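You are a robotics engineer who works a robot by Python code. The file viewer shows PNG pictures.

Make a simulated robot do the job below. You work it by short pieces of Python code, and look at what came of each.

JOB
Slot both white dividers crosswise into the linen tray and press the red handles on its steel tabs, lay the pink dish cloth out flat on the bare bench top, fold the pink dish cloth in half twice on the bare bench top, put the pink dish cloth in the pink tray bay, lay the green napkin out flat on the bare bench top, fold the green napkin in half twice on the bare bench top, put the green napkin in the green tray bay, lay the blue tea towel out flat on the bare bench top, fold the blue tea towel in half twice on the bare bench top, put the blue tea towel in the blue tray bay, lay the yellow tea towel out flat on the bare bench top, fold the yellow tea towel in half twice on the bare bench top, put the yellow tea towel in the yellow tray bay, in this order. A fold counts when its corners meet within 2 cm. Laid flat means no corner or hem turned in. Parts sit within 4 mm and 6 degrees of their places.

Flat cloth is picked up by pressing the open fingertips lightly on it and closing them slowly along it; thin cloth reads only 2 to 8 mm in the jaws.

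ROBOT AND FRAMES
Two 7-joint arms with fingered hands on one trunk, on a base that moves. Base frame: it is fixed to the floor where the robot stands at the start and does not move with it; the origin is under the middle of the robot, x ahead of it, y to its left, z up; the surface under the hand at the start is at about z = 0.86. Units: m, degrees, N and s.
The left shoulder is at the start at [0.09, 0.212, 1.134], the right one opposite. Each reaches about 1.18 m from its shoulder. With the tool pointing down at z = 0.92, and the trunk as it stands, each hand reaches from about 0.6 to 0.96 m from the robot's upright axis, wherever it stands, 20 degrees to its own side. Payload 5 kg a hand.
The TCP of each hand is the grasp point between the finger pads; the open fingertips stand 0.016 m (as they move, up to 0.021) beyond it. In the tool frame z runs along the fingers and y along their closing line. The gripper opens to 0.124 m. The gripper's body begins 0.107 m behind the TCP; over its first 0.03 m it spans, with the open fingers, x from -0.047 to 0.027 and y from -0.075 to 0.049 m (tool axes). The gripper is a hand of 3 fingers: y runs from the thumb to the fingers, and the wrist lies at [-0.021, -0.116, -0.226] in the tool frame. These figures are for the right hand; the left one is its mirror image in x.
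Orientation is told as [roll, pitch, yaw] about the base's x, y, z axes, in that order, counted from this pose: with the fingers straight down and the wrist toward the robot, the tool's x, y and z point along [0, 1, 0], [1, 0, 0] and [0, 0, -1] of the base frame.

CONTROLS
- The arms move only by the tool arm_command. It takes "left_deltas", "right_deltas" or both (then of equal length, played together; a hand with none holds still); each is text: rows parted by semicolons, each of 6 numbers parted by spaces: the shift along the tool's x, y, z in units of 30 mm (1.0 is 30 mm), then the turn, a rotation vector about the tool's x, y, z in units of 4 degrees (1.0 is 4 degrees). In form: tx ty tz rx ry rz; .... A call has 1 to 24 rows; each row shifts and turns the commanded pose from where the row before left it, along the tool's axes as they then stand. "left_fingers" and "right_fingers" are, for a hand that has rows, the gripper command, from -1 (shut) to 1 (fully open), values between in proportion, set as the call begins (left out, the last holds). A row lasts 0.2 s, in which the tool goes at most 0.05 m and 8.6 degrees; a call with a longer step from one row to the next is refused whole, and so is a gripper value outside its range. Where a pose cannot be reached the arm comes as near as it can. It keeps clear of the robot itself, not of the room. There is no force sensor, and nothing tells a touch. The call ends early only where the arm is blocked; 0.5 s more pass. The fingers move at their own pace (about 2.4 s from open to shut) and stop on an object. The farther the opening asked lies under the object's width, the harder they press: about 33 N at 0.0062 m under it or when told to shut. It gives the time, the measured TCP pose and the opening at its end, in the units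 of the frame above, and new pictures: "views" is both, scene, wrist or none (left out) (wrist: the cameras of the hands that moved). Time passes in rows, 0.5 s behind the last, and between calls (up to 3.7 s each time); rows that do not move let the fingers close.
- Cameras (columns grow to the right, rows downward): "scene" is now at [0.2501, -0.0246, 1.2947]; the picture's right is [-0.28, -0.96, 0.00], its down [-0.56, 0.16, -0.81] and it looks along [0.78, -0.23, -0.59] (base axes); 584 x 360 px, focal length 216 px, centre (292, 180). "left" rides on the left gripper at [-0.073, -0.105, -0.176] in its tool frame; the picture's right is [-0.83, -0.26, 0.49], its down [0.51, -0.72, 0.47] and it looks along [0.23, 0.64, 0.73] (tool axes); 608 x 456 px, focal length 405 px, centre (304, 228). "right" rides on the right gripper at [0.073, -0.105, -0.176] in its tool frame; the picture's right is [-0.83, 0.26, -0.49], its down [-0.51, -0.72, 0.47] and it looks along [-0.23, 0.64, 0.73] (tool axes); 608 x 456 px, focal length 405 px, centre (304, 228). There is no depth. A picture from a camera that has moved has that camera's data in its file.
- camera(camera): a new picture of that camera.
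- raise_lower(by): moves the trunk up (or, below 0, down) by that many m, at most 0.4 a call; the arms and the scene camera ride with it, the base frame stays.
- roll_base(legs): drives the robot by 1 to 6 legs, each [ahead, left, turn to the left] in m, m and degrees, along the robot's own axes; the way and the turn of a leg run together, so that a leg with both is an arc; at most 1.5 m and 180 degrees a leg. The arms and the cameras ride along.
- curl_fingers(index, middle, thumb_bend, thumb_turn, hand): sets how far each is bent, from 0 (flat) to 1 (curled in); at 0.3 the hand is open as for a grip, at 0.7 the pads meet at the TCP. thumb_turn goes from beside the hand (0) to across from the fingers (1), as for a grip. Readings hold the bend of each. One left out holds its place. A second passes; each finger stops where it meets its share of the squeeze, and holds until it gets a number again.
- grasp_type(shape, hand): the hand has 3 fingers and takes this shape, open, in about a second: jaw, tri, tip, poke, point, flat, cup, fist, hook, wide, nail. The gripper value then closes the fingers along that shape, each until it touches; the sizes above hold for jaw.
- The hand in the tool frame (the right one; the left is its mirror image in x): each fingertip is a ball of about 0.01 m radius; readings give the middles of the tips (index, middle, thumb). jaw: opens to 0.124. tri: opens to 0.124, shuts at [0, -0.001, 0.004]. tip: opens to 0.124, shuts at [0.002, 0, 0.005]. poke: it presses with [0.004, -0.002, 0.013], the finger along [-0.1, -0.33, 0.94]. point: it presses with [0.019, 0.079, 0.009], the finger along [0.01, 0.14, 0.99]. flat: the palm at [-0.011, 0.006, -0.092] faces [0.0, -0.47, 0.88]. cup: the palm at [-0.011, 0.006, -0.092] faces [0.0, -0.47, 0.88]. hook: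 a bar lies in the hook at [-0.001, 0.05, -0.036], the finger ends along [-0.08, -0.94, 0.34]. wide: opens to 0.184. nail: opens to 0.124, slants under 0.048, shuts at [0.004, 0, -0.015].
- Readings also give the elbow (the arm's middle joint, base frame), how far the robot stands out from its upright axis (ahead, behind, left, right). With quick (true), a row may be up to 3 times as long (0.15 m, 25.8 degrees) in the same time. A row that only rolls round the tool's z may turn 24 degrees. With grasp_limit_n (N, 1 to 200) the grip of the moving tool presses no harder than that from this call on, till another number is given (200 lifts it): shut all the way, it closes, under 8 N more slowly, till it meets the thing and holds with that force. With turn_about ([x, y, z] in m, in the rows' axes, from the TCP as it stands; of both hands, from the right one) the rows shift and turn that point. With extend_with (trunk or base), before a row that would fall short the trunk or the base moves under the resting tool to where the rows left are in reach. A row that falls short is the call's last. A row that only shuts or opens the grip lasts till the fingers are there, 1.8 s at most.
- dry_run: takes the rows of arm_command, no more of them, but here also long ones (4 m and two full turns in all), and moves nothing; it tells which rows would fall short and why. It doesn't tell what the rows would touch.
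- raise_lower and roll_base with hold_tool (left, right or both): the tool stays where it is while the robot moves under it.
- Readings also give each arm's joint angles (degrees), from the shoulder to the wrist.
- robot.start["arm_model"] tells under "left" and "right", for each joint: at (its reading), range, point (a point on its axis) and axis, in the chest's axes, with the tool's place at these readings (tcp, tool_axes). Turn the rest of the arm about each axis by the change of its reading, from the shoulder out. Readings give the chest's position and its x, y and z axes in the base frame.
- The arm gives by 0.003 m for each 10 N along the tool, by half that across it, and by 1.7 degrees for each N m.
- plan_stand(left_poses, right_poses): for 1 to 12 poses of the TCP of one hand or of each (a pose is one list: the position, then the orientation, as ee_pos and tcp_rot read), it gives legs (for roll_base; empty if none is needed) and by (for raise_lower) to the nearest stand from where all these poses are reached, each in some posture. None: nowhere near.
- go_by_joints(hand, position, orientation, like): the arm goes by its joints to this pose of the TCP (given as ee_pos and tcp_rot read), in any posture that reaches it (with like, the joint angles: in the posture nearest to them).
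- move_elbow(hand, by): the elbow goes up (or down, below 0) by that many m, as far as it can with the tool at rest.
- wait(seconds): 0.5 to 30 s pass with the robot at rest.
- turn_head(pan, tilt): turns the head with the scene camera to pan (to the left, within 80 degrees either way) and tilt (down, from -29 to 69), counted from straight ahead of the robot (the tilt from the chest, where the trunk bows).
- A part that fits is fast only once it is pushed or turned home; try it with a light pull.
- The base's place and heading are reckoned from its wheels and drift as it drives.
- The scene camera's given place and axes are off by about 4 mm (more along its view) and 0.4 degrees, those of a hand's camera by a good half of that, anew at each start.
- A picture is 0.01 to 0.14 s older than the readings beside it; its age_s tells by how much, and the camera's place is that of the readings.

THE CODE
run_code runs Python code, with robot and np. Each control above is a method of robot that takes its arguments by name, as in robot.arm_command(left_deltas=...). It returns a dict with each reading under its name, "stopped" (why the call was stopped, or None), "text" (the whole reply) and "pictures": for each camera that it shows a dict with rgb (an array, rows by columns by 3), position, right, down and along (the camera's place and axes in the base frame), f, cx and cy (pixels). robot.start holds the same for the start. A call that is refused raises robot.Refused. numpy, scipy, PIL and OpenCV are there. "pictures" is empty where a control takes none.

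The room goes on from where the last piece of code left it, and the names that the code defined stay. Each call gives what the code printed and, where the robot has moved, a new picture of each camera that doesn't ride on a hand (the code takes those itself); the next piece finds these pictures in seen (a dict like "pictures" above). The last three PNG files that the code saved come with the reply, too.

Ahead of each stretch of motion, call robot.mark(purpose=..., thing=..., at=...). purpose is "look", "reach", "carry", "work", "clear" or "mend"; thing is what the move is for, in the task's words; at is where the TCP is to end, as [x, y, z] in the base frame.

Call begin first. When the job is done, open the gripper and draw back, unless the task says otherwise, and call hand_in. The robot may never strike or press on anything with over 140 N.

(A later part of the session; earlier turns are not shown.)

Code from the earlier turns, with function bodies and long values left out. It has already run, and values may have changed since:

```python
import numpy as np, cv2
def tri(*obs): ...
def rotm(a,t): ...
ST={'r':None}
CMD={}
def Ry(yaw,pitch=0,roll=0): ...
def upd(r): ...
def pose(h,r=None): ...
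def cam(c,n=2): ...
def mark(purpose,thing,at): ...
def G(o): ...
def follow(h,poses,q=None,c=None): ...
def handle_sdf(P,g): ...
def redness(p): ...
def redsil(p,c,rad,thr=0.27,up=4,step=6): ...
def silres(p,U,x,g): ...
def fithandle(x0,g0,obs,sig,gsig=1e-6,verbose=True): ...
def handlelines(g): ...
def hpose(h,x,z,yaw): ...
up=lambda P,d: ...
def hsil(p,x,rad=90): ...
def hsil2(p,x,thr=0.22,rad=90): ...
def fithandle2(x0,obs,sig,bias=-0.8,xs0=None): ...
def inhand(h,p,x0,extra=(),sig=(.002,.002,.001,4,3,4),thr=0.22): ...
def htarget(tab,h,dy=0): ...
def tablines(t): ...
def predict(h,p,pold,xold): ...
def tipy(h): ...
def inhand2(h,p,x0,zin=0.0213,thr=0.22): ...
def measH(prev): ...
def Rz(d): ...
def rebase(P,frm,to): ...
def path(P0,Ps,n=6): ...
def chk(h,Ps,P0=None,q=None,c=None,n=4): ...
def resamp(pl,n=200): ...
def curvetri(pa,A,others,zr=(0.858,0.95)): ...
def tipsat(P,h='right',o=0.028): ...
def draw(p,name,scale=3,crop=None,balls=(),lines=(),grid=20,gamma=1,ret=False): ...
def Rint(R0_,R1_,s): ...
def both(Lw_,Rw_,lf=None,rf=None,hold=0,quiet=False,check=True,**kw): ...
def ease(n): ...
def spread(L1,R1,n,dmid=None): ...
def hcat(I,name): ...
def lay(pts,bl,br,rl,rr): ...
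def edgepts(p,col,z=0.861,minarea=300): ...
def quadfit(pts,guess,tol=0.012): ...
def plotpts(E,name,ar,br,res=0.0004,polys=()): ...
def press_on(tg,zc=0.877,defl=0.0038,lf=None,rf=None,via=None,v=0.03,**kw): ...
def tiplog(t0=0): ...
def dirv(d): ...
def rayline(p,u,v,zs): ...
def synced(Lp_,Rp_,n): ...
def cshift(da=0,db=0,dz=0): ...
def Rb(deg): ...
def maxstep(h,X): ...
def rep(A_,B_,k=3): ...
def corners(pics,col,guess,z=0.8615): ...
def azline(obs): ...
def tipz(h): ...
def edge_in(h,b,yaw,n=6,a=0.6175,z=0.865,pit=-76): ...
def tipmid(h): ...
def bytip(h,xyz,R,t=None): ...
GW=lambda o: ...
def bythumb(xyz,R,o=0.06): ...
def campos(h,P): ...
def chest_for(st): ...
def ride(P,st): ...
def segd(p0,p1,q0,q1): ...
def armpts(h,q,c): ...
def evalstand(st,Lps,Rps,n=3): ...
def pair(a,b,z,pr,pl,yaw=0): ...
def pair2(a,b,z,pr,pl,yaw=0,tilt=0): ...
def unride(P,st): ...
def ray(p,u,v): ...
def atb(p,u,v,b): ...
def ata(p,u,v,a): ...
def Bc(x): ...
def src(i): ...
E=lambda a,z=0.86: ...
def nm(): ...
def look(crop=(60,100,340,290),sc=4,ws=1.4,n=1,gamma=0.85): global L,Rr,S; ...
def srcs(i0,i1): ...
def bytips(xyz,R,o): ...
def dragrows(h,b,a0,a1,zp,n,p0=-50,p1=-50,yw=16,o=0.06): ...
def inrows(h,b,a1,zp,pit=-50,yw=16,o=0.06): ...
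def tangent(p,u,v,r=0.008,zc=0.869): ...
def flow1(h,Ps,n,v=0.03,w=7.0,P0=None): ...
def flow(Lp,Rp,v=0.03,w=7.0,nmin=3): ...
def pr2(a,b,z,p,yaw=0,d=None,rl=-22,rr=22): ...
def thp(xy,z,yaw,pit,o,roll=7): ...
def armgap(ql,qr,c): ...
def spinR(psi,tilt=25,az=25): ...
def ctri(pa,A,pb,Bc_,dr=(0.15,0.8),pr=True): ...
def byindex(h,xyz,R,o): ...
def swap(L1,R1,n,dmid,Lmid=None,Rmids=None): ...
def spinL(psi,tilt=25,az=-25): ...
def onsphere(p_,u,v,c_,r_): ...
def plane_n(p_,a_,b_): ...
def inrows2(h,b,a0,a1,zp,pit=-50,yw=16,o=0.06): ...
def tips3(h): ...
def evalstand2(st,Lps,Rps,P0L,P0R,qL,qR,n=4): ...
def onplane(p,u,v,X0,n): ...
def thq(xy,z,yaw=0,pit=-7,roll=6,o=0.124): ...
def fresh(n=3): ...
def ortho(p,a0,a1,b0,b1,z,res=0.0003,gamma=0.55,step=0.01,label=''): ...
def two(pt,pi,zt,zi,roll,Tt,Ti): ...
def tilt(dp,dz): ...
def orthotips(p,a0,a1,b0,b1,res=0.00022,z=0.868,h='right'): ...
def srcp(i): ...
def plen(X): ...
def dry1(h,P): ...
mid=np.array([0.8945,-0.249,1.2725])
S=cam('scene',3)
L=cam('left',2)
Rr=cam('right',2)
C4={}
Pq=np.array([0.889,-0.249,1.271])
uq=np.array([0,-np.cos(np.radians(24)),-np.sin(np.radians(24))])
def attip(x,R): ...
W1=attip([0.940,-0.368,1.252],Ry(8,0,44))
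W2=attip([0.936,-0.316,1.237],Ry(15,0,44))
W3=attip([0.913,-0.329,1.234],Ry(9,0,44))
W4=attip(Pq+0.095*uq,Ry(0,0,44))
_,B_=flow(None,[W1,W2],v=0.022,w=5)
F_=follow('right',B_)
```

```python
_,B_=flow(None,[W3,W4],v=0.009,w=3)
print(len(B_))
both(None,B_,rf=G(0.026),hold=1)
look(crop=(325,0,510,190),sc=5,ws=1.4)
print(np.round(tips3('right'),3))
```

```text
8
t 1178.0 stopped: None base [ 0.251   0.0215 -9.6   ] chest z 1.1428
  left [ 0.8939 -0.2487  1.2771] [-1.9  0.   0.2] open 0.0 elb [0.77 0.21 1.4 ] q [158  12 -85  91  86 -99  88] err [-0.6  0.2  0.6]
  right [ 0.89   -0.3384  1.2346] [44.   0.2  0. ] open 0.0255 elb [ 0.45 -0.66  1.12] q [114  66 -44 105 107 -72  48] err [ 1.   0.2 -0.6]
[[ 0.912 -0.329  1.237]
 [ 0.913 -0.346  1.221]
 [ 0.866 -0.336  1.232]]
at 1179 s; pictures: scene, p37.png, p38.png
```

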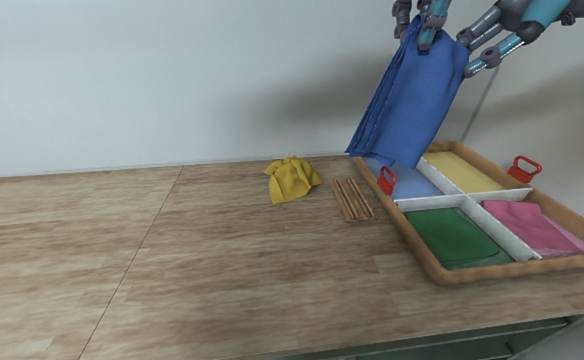

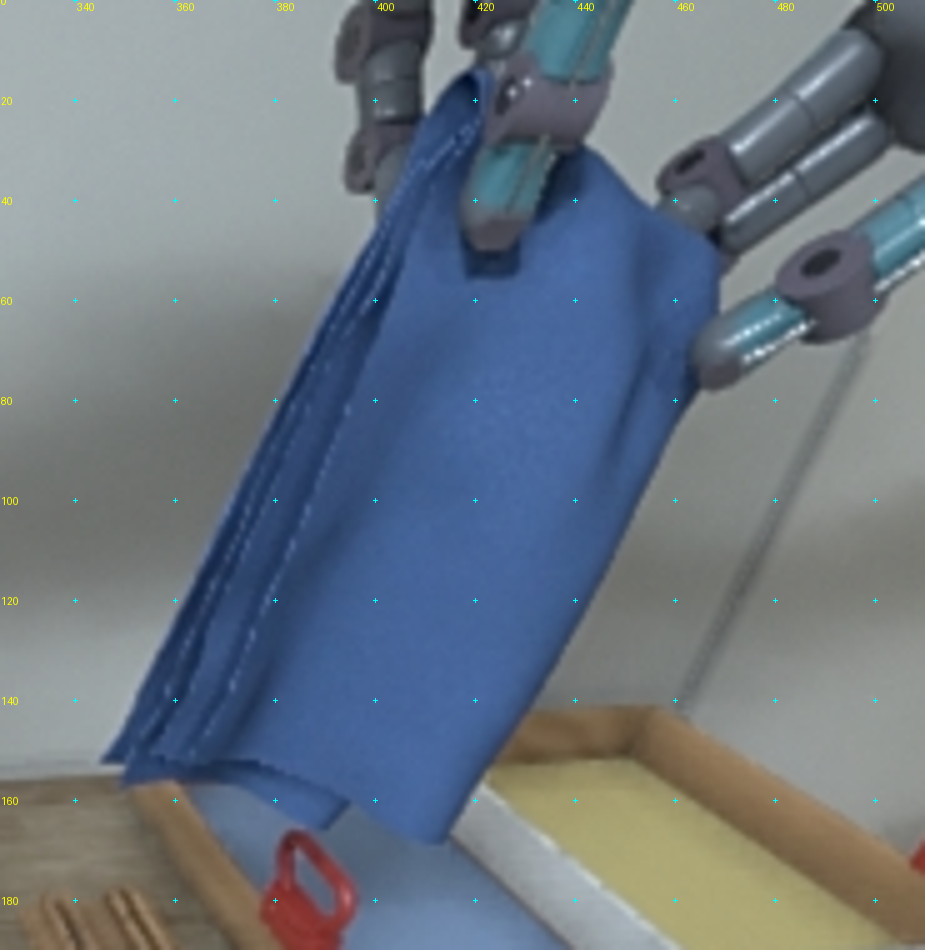

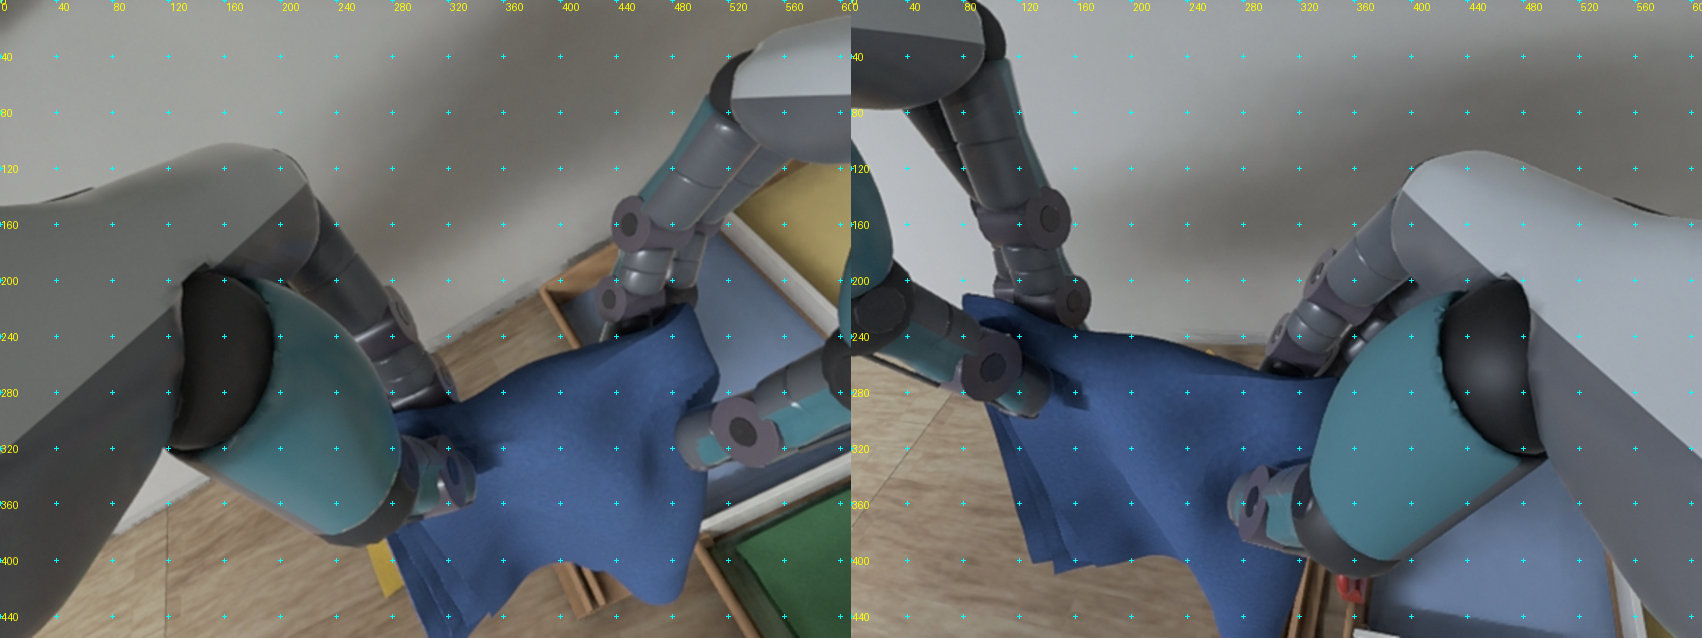

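```python
S=cam('scene',3); L=cam('left',2); Rr=cam('right',2)
hcat([draw(L,None,scale=3,crop=(260,190,540,456),gamma=0.7,grid=20,ret=True),draw(Rr,None,scale=3,crop=(70,190,370,456),gamma=0.7,grid=20,ret=True)],nm())
draw(S,nm(),scale=14,crop=(338,125,425,175),gamma=0.7,grid=5)
draw(Rr,nm(),scale=9,crop=(105,360,205,425),gamma=0.7,grid=10)
print(S['position'],L['position'],Rr['position'])
```

```text
[ 0.5036 -0.0108  1.2961] [ 0.7921 -0.3132  1.453 ] [ 0.7856 -0.4081  1.4116]
at 1179 s; pictures: p39.png, p0.png, p1.png
```

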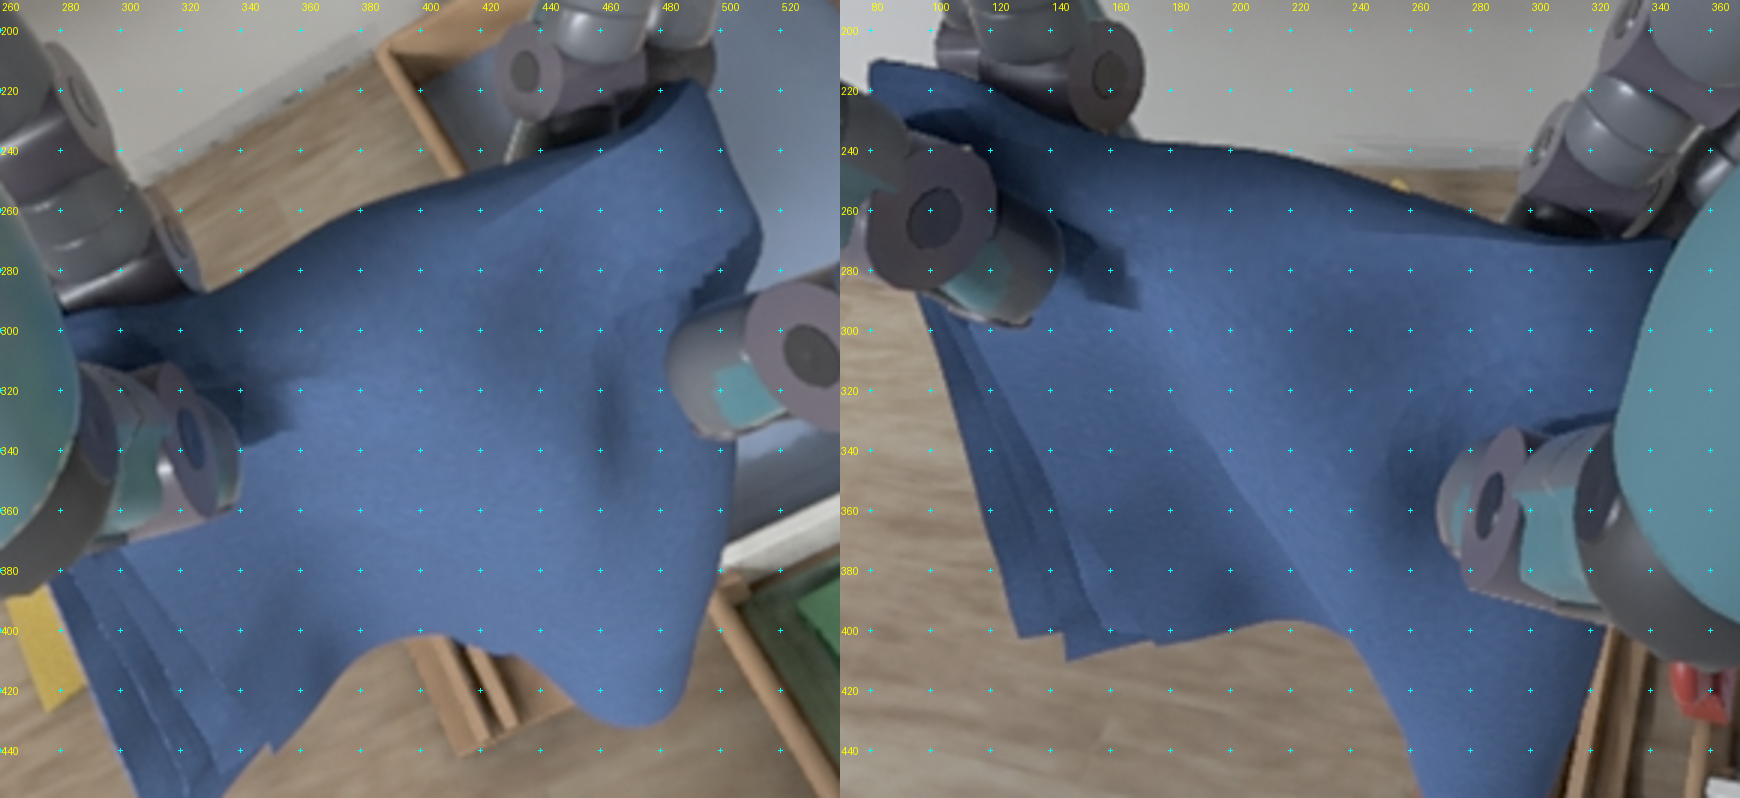

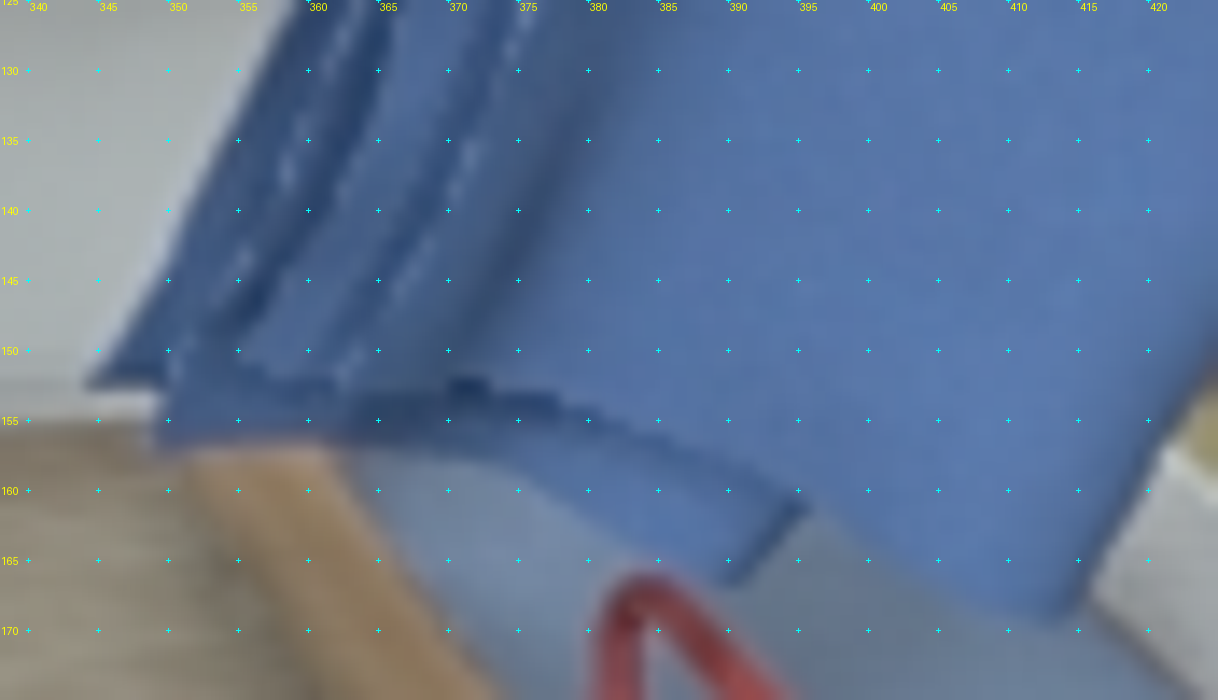

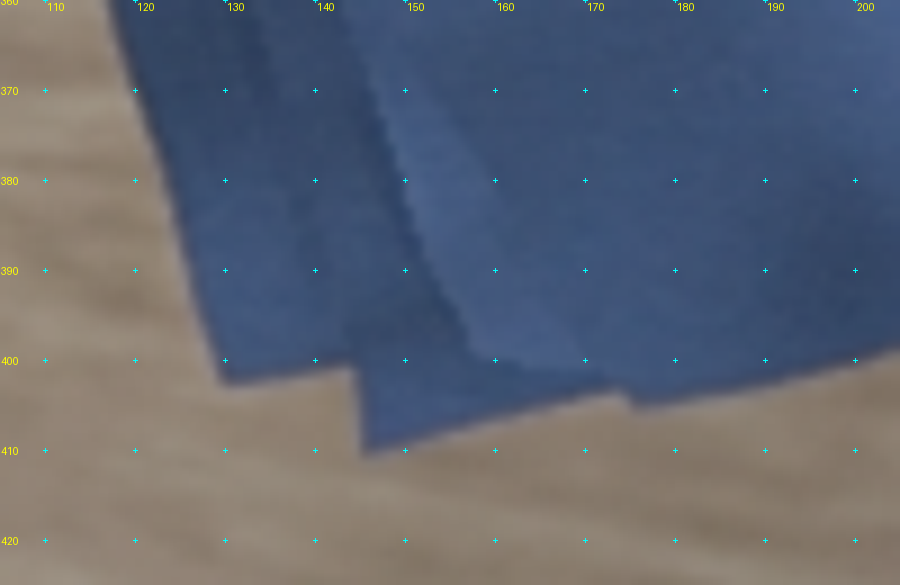

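```python
vq=np.array([0,np.sin(np.radians(24)),-np.cos(np.radians(24))])
for k,s_,r_,l_ in (('l4',(344,152.6),(129.5,402.6),None),('l3',(348.5,157.3),(145.3,410.7),None),('l2',(353.5,150.5),(157.5,399.5),(334,447)),('l1',(362,153),(175,405.3),(350.5,442))):
    obs=[(S,)+s_,(Rr,)+r_]+([(L,)+l_] if l_ else [])
    X,e=tri(*obs); C4[k]=X; d=X-Pq; print(k,np.round(X,3),np.round(e,1).tolist(),'u %.3f v %.3f a %.3f'%(d@uq,d@vq,d[0]))
X,e=tri((S,413,169.5),(L,478,430)); d=X-Pq; print(np.round(X,3),e,'u %.3f v %.3f a %.3f'%(d@uq,d@vq,d[0]))
X,e=tri((S,466,47),(L,491,217)); d=X-Pq; print('tip',np.round(X,3),e,'u %.3f v %.3f a %.3f'%(d@uq,d@vq,d[0]))
for a_ in (0.88,0.90,0.92):
    X=ata(S,390,167,a_); d=X-Pq; print(a_,'u %.3f v %.3f'%(d@uq,d@vq))
```

```text
l4 [ 0.864 -0.144  1.091] [[0.0, 0.0], [-0.0, 0.0]] u -0.023 v 0.207 a -0.025
l3 [ 0.863 -0.154  1.08 ] [[0.2, 0.2], [-0.2, -0.4]] u -0.009 v 0.213 a -0.026
l2 [ 0.873 -0.167  1.088] [[0.7, 0.5], [0.5, -1.2], [-1.5, 0.6]] u -0.000 v 0.200 a -0.016
l1 [ 0.872 -0.184  1.083] [[-0.1, -0.0], [-0.1, -0.5], [0.6, 0.4]] u 0.017 v 0.198 a -0.017
[ 0.848 -0.285  1.053] [array([-1. , -0.4]), array([2.5, 1. ])] u 0.121 v 0.184 a -0.041
tip [ 0.907 -0.351  1.259] [array([2.4, 0.7]), array([-8. , -1.5])] u 0.098 v -0.030 a 0.018
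0.88 u 0.102 v 0.208
0.9 u 0.120 v 0.215
0.92 u 0.137 v 0.222
at 1179 s; pictures: none, as the robot has not moved
```

```python
def tiltu(R,deg,u=None):
    u=uq if u is None else u
    return rotm(-u,np.radians(deg))@R
Rt=tiltu(Ry(0,0,44),25); print(np.round(Rt[:,1],2))
fc=Pq+0.094*uq+np.array([0.0235,0,0])+0.004*vq      # finger side stays about where it is
ctr=fc-Rt[:,1]*0.0235; print('centre u %.3f v %.3f a %.3f'%((ctr-Pq)@uq,(ctr-Pq)@vq,(ctr-Pq)[0]))
W5=attip(ctr,Rt)
_,B_=flow(None,[W5],v=0.01,w=6)
F_=follow('right',B_); print(len(B_),[np.round(x[2],2).tolist() for x in F_[::2]],max(x[1] for x in F_),np.round(F_[-1][0]))
mark('mend','blue tea towel',W5[0])
both(None,B_,quiet=True)
both(None,[W5],rf=-1,hold=3,grasp_limit_n=14)
look(crop=(325,0,510,190),sc=5,ws=1.4)
print(np.round(tips3('right'),3))
```

```text
[ 0.91  0.17 -0.39]
centre u 0.094 v -0.006 a 0.002
6 [[0.46, -0.65, 1.12], [0.5, -0.64, 1.13], [0.53, -0.62, 1.14]] 1.6261921310390856e-06 [121.  54. -49.  88. 117. -97.  47.]
t 1182.9 stopped: None base [ 0.251   0.0215 -9.6   ] chest z 1.1428
  left [ 0.8937 -0.2488  1.2772] [-1.9  0.   0.2] open 0.0 elb [0.77 0.21 1.4 ] q [158  12 -85  91  86 -99  88] err [-0.8  0.1  0.7]
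  right [ 0.893  -0.3391  1.24  ] [46.2 22.7 10.4] open 0.0001 elb [ 0.54 -0.62  1.14] q [121  54 -49  88 116 -97  48] err [ 0.2  0.8 -0.7]
[[ 0.9   -0.326  1.239]
 [ 0.894 -0.347  1.224]
 [ 0.882 -0.338  1.241]]
at 1183 s; pictures: scene, p2.png, p3.png
```

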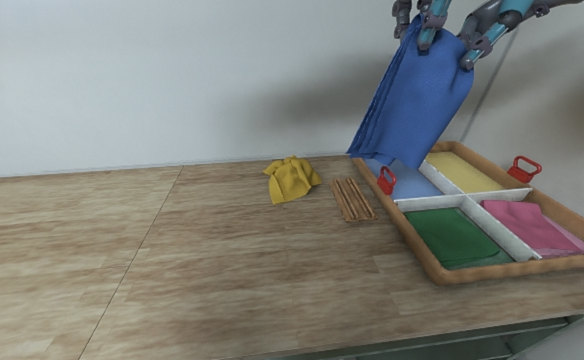

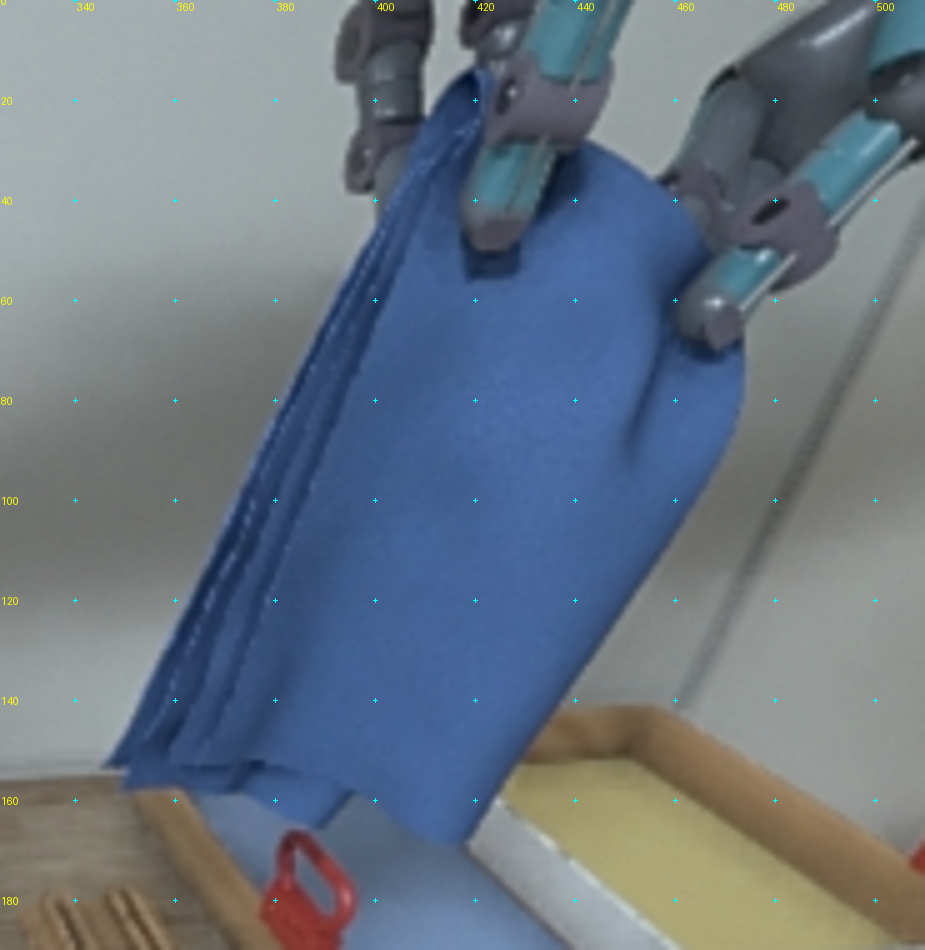

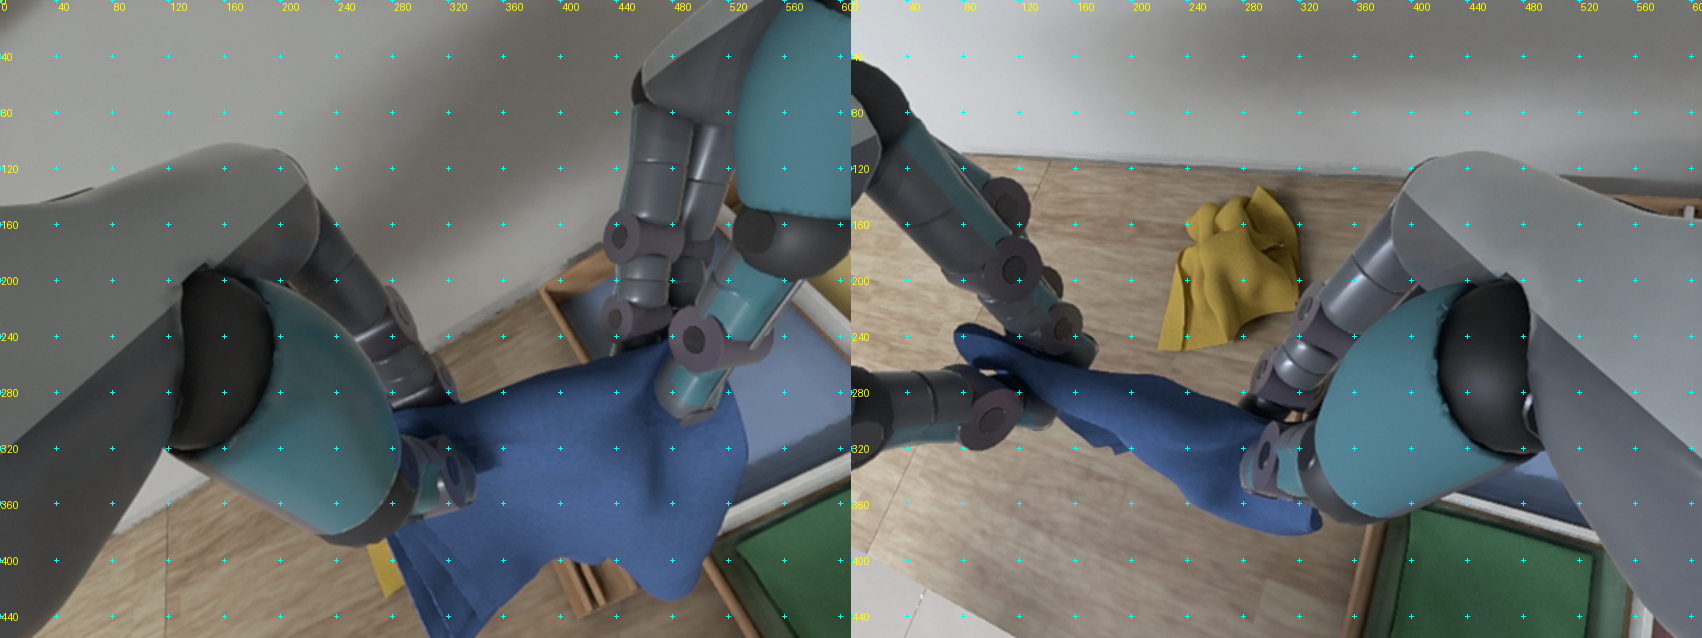

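```python
def pair(c,sag,pitch=0,d=0.095,yaw=0,dv=0.006):
    """both pinches of the blue packet: c = middle between the tips, sag>0: right end down"""
    Rm=rotm(np.array([0,0,1.]),np.radians(yaw))@Ry(0,pitch,0)@Ry(0,0,0).T@rotm(np.array([1.,0,0]),np.radians(sag))
    c=np.array(c,float)
    return attip(c+Rm@np.array([0,d/2,-dv/2]),Rm@Ry(0,0,-26)),attip(c+Rm@np.array([0,-d/2,dv/2]),Rm@Ry(0,0,20))
c0=(mid+ctr)/2
t_=pair(c0,24); print(np.round(t_[0][0],4),CMD['left'][0],np.round(t_[1][0],4),CMD['right'][0]); print(np.round(t_[0][1]-CMD['left'][1],2))
c1=np.array([0.893,-0.305,1.262])
Pm=pair((c0+c1)/2,12); Pm=(Pm[0],(Pm[1][0],tiltu(Pm[1][1],10,np.array([0,-np.cos(np.radians(12)),-np.sin(np.radians(12))]))))
Pe=pair(c1,0)
A_,B_=synced([Pm[0],Pe[0]],[Pm[1],Pe[1]],9)
print(maxstep('left',A_),maxstep('right',B_))
```

```text
[ 0.8929 -0.2484  1.2759] [ 0.8945 -0.2489  1.2765] [ 0.8929 -0.3405  1.2416] [ 0.8928 -0.3399  1.2407]
[[-0.  0. -0.]
 [ 0.  0.  0.]
 [-0. -0.  0.]]
(np.float64(0.002), np.float64(3.4)) (np.float64(0.004), np.float64(4.9))
at 1183 s; pictures: none, as the robot has not moved
```

```python
mark('mend','blue tea towel',Pe[1][0])
both(A_,B_,hold=1)
look(crop=(340,0,510,190),sc=5.5,ws=1.4)
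draw(S,nm(),scale=12,crop=(365,125,465,180),gamma=0.7,grid=5)
```

```text
t 1185.6 stopped: None base [ 0.2509  0.0215 -9.6   ] chest z 1.1419
  left [ 0.8899 -0.2565  1.2612] [-25.7   0.   -0. ] open 0.0 elb [0.8  0.29 1.34] q [151  22 -80 104  80 -84 104] err [-3.1 -0.8 -1.4]
  right [ 0.893  -0.3526  1.2675] [20.2  0.  -0. ] open 0.0001 elb [ 0.51 -0.63  1.18] q [128  58 -50 102  94 -91  43] err [-0.   1.3 -1.3]
at 1186 s; pictures: scene, p4.png, p5.png, p6.png
```

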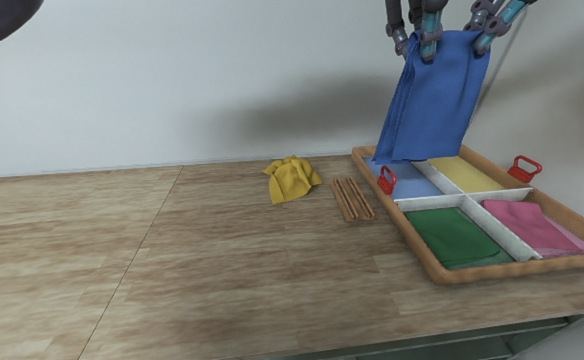

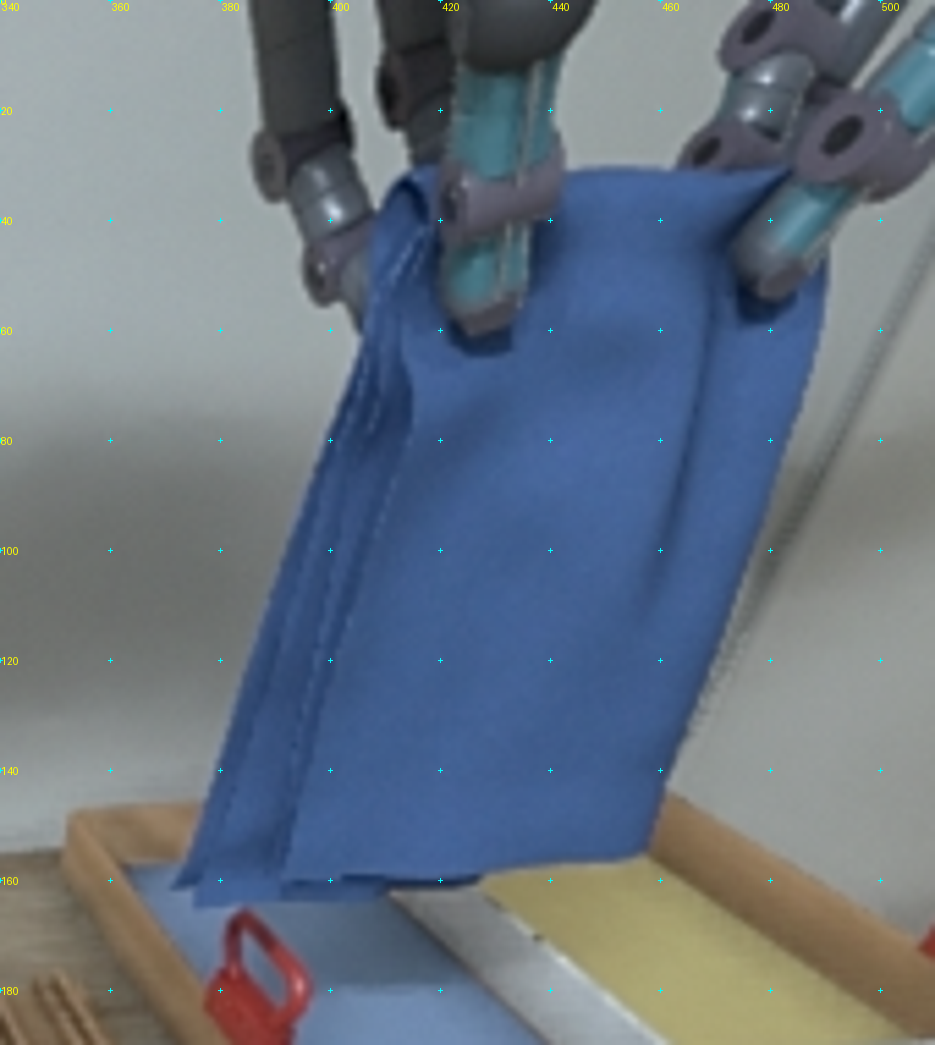

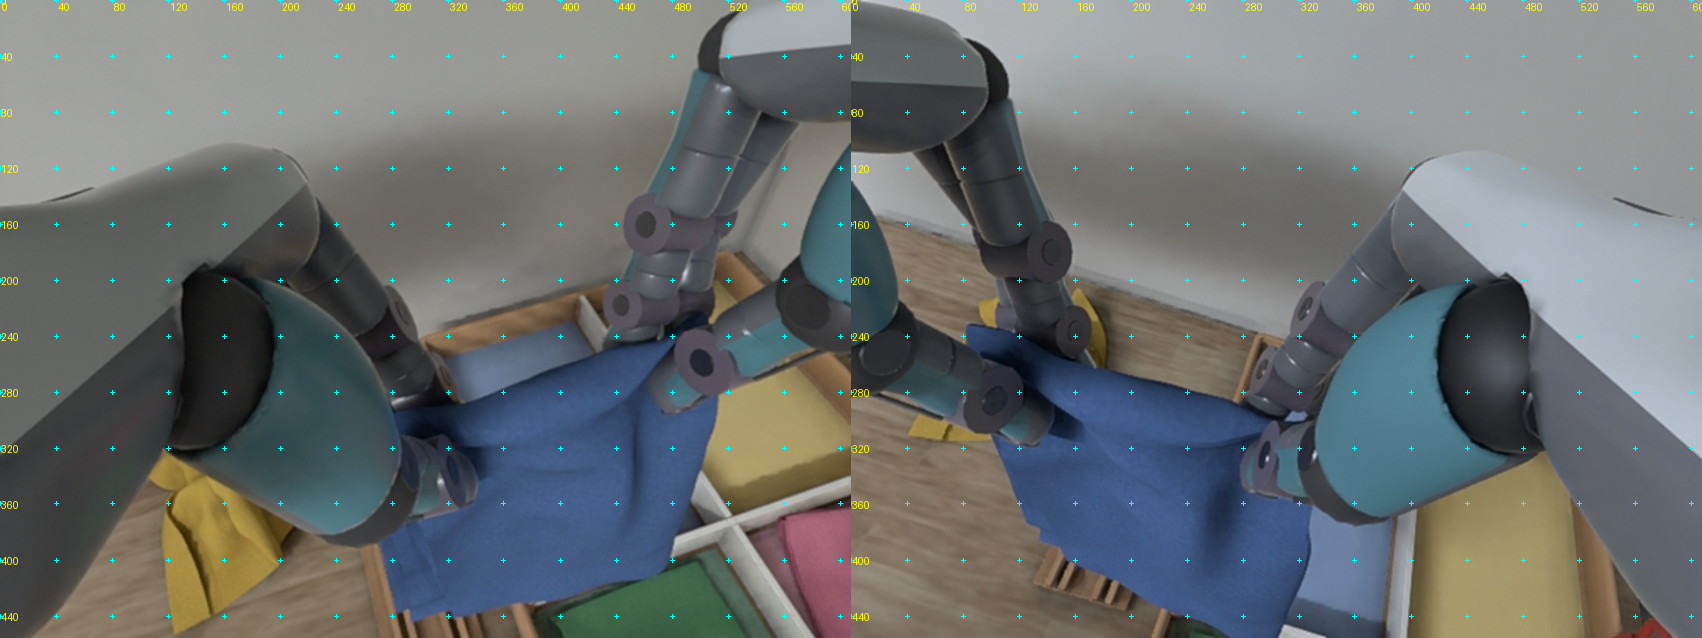

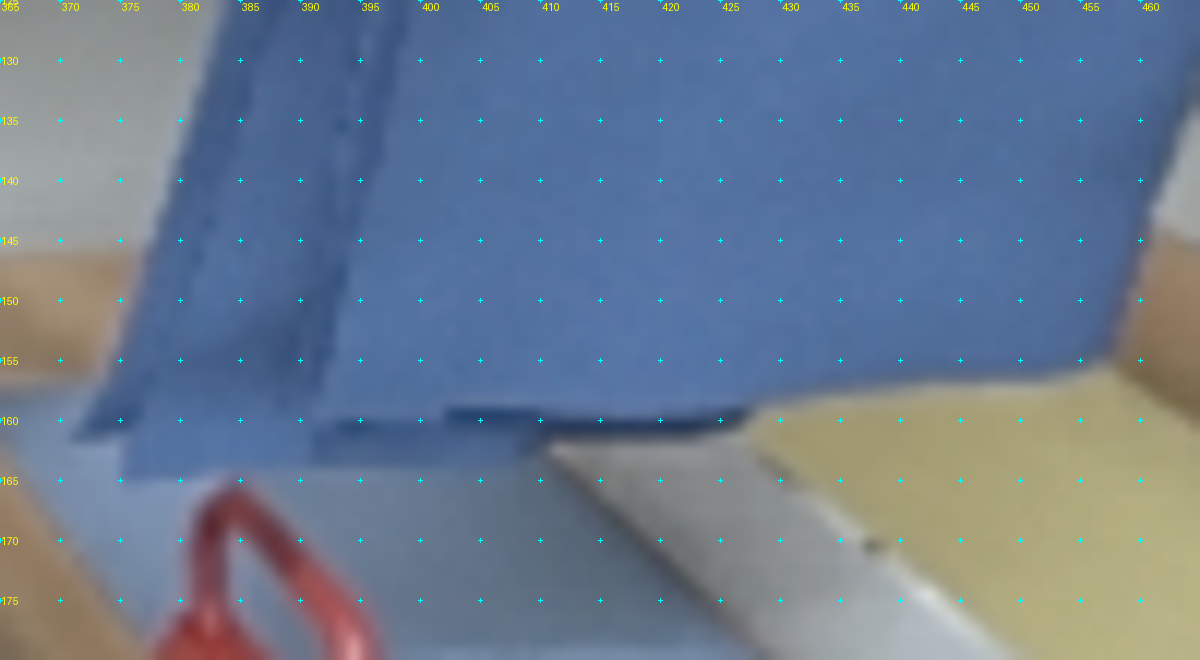

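```python
S=cam('scene',4); L=cam('left',3); Rr=cam('right',3)
hcat([draw(L,None,scale=8,crop=(262,370,352,456),gamma=0.6,grid=10,ret=True),draw(Rr,None,scale=8,crop=(100,330,200,416),gamma=0.6,grid=10,ret=True)],nm())
draw(S,nm(),scale=22,crop=(367,140,412,170),gamma=0.6,grid=5)
```

```text
at 1186 s; pictures: p7.png, p8.png
```

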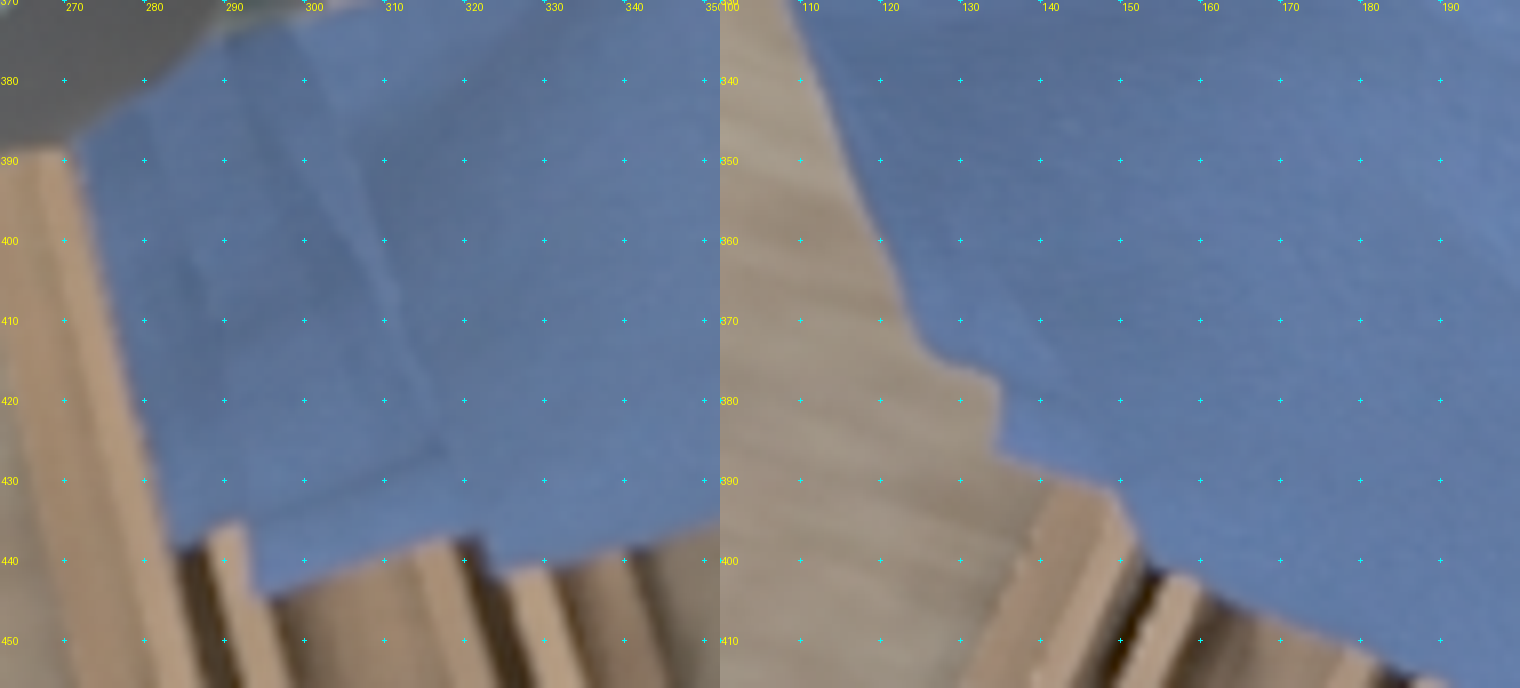

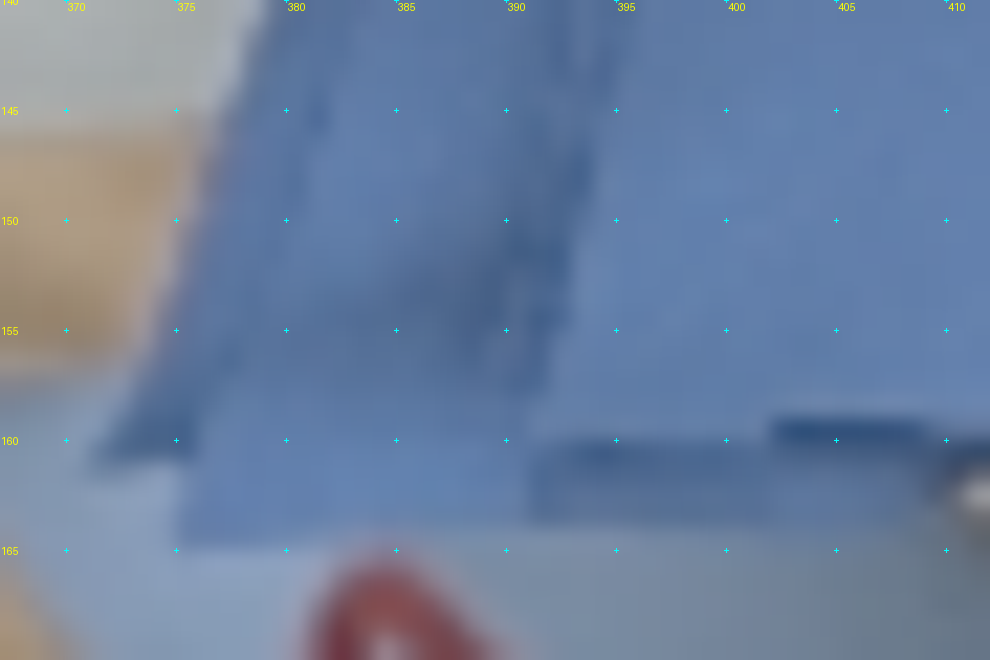

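```python
for k,s_,r_,l_ in (('l4',(370.5,161.7),(125.5,375),(284,439)),('l3',(375,165),(134,387.3),(293.7,445.3)),('l1',(390.7,160.3),(153,400.5),(324,442.5))):
    X,e=tri((S,)+s_,(Rr,)+r_,(L,)+l_); C4[k]=X; print(k,np.round(X,4),np.round(e,1).tolist())
print(tri((S,457.5,155.5),(L,477,408)))
for a_ in (0.88,0.9,0.92): print(np.round(ata(S,426,161.5,a_),3))
```

```text
l4 [ 0.89   -0.2163  1.0493] [[0.3, -0.1], [1.4, 0.9], [-2.2, 0.3]]
l3 [ 0.8842 -0.2253  1.0432] [[0.3, 0.2], [-0.5, -0.3], [-0.0, -0.5]]
l1 [ 0.8751 -0.2517  1.0592] [[0.1, 0.0], [0.0, 0.2], [-0.3, -0.2]]
(array([ 0.8618, -0.3858,  1.07  ]), [array([0.2, 0. ]), array([-0.3, -0.2])])
[ 0.88  -0.337  1.048]
[ 0.9   -0.354  1.035]
[ 0.92  -0.371  1.022]
at 1186 s; pictures: none, as the robot has not moved
```

```python
r=ST['r']; print(r['right_bend'],r['left_bend'],r['right_shape'],r['left_shape'])
for h in ('right','left'):
    p,R=pose(h)[:2] if isinstance(pose(h),tuple) else (None,None)
    print(h,np.round((tips3(h)-p)@R,4))
print(r['text'][:2500])
```

```text
[0.67, 0.71, 0.7, 1.0] [0.69, 0.7, 0.7, 1.0] jaw wide
right [[ 0.0104  0.0088  0.0068]
 [-0.0159  0.0059  0.0044]
 [-0.     -0.0099  0.0047]]
left [[-0.0078  0.0049  0.0053]
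 [ 0.0147  0.007   0.0065]
 [-0.0004 -0.0156  0.0052]]
clock: 1185.6
left_ee_pos: [0.7932, -0.4781, 1.2612]
left_tcp_rot: [-25.7, 0.0, -15.0]
left_opening: 0.0
left_shape: wide
left_bend: [0.69, 0.7, 0.7, 1.0]
left_fingertips: [[-0.0077, 0.0049, 0.0053], [0.0147, 0.007, 0.0065], [-0.0004, -0.0156, 0.0052]]
left_joint angles: [150.9, 21.7, -79.9, 103.9, 79.6, -83.9, 104.1]
left_elbow: [0.8481, 0.0714, 1.3432]
right_ee_pos: [0.7713, -0.5717, 1.2675]
right_tcp_rot: [20.2, 0.0, -15.0]
right_opening: 0.0001
right_shape: jaw
right_bend: [0.67, 0.71, 0.7, 1.0]
right_fingertips: [[0.0104, 0.0088, 0.0068], [-0.0159, 0.0059, 0.0044], [0.0, -0.0099, 0.0047]]
right_joint angles: [127.6, 58.1, -49.7, 102.2, 93.5, -91.3, 43.1]
right_elbow: [0.3252, -0.7423, 1.1764]
left joints allow a turn about the tool's z of: [240.0, -100.0]
right joints allow a turn about the tool's z of: [90.0, -120.0]
trunk travel left (down, up): [-0.324, 0.24]
robot x, y, heading: [0.2479, -0.0442, -24.6]
stands out: [0.759, 0.29, 0.43, 0.698]
chest position: [0.3157, -0.0733, 1.1419]
chest axes: [[0.7535, -0.3482, -0.5577], [0.4196, 0.9077, 0.0002], [0.5062, -0.2342, 0.83]]
head pan, tilt: [4.9, 35.9]
at 1186 s; pictures: none, as the robot has not moved
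```

```python
mark('mend','blue tea towel',CMD['right'][0])
r=upd(robot.curl_fingers(index=0.77,middle=0.79,thumb_bend=0.64,hand='right'))
print(r['right_bend'],r['right_fingertips'],r['right_opening'],r['stopped'])
look(crop=(340,0,510,190),sc=5.5,ws=1.4)
draw(S,nm(),scale=12,crop=(365,125,465,180),gamma=0.7,grid=5)
```

```text
[0.67, 0.74, 0.65, 1.0] [[0.0091, 0.0107, 0.0058], [-0.0157, -0.0033, -0.004], [-0.0018, -0.0201, 0.004]] 0.0182 None
at 1189 s; pictures: scene, p9.png, p10.png, p11.png
```

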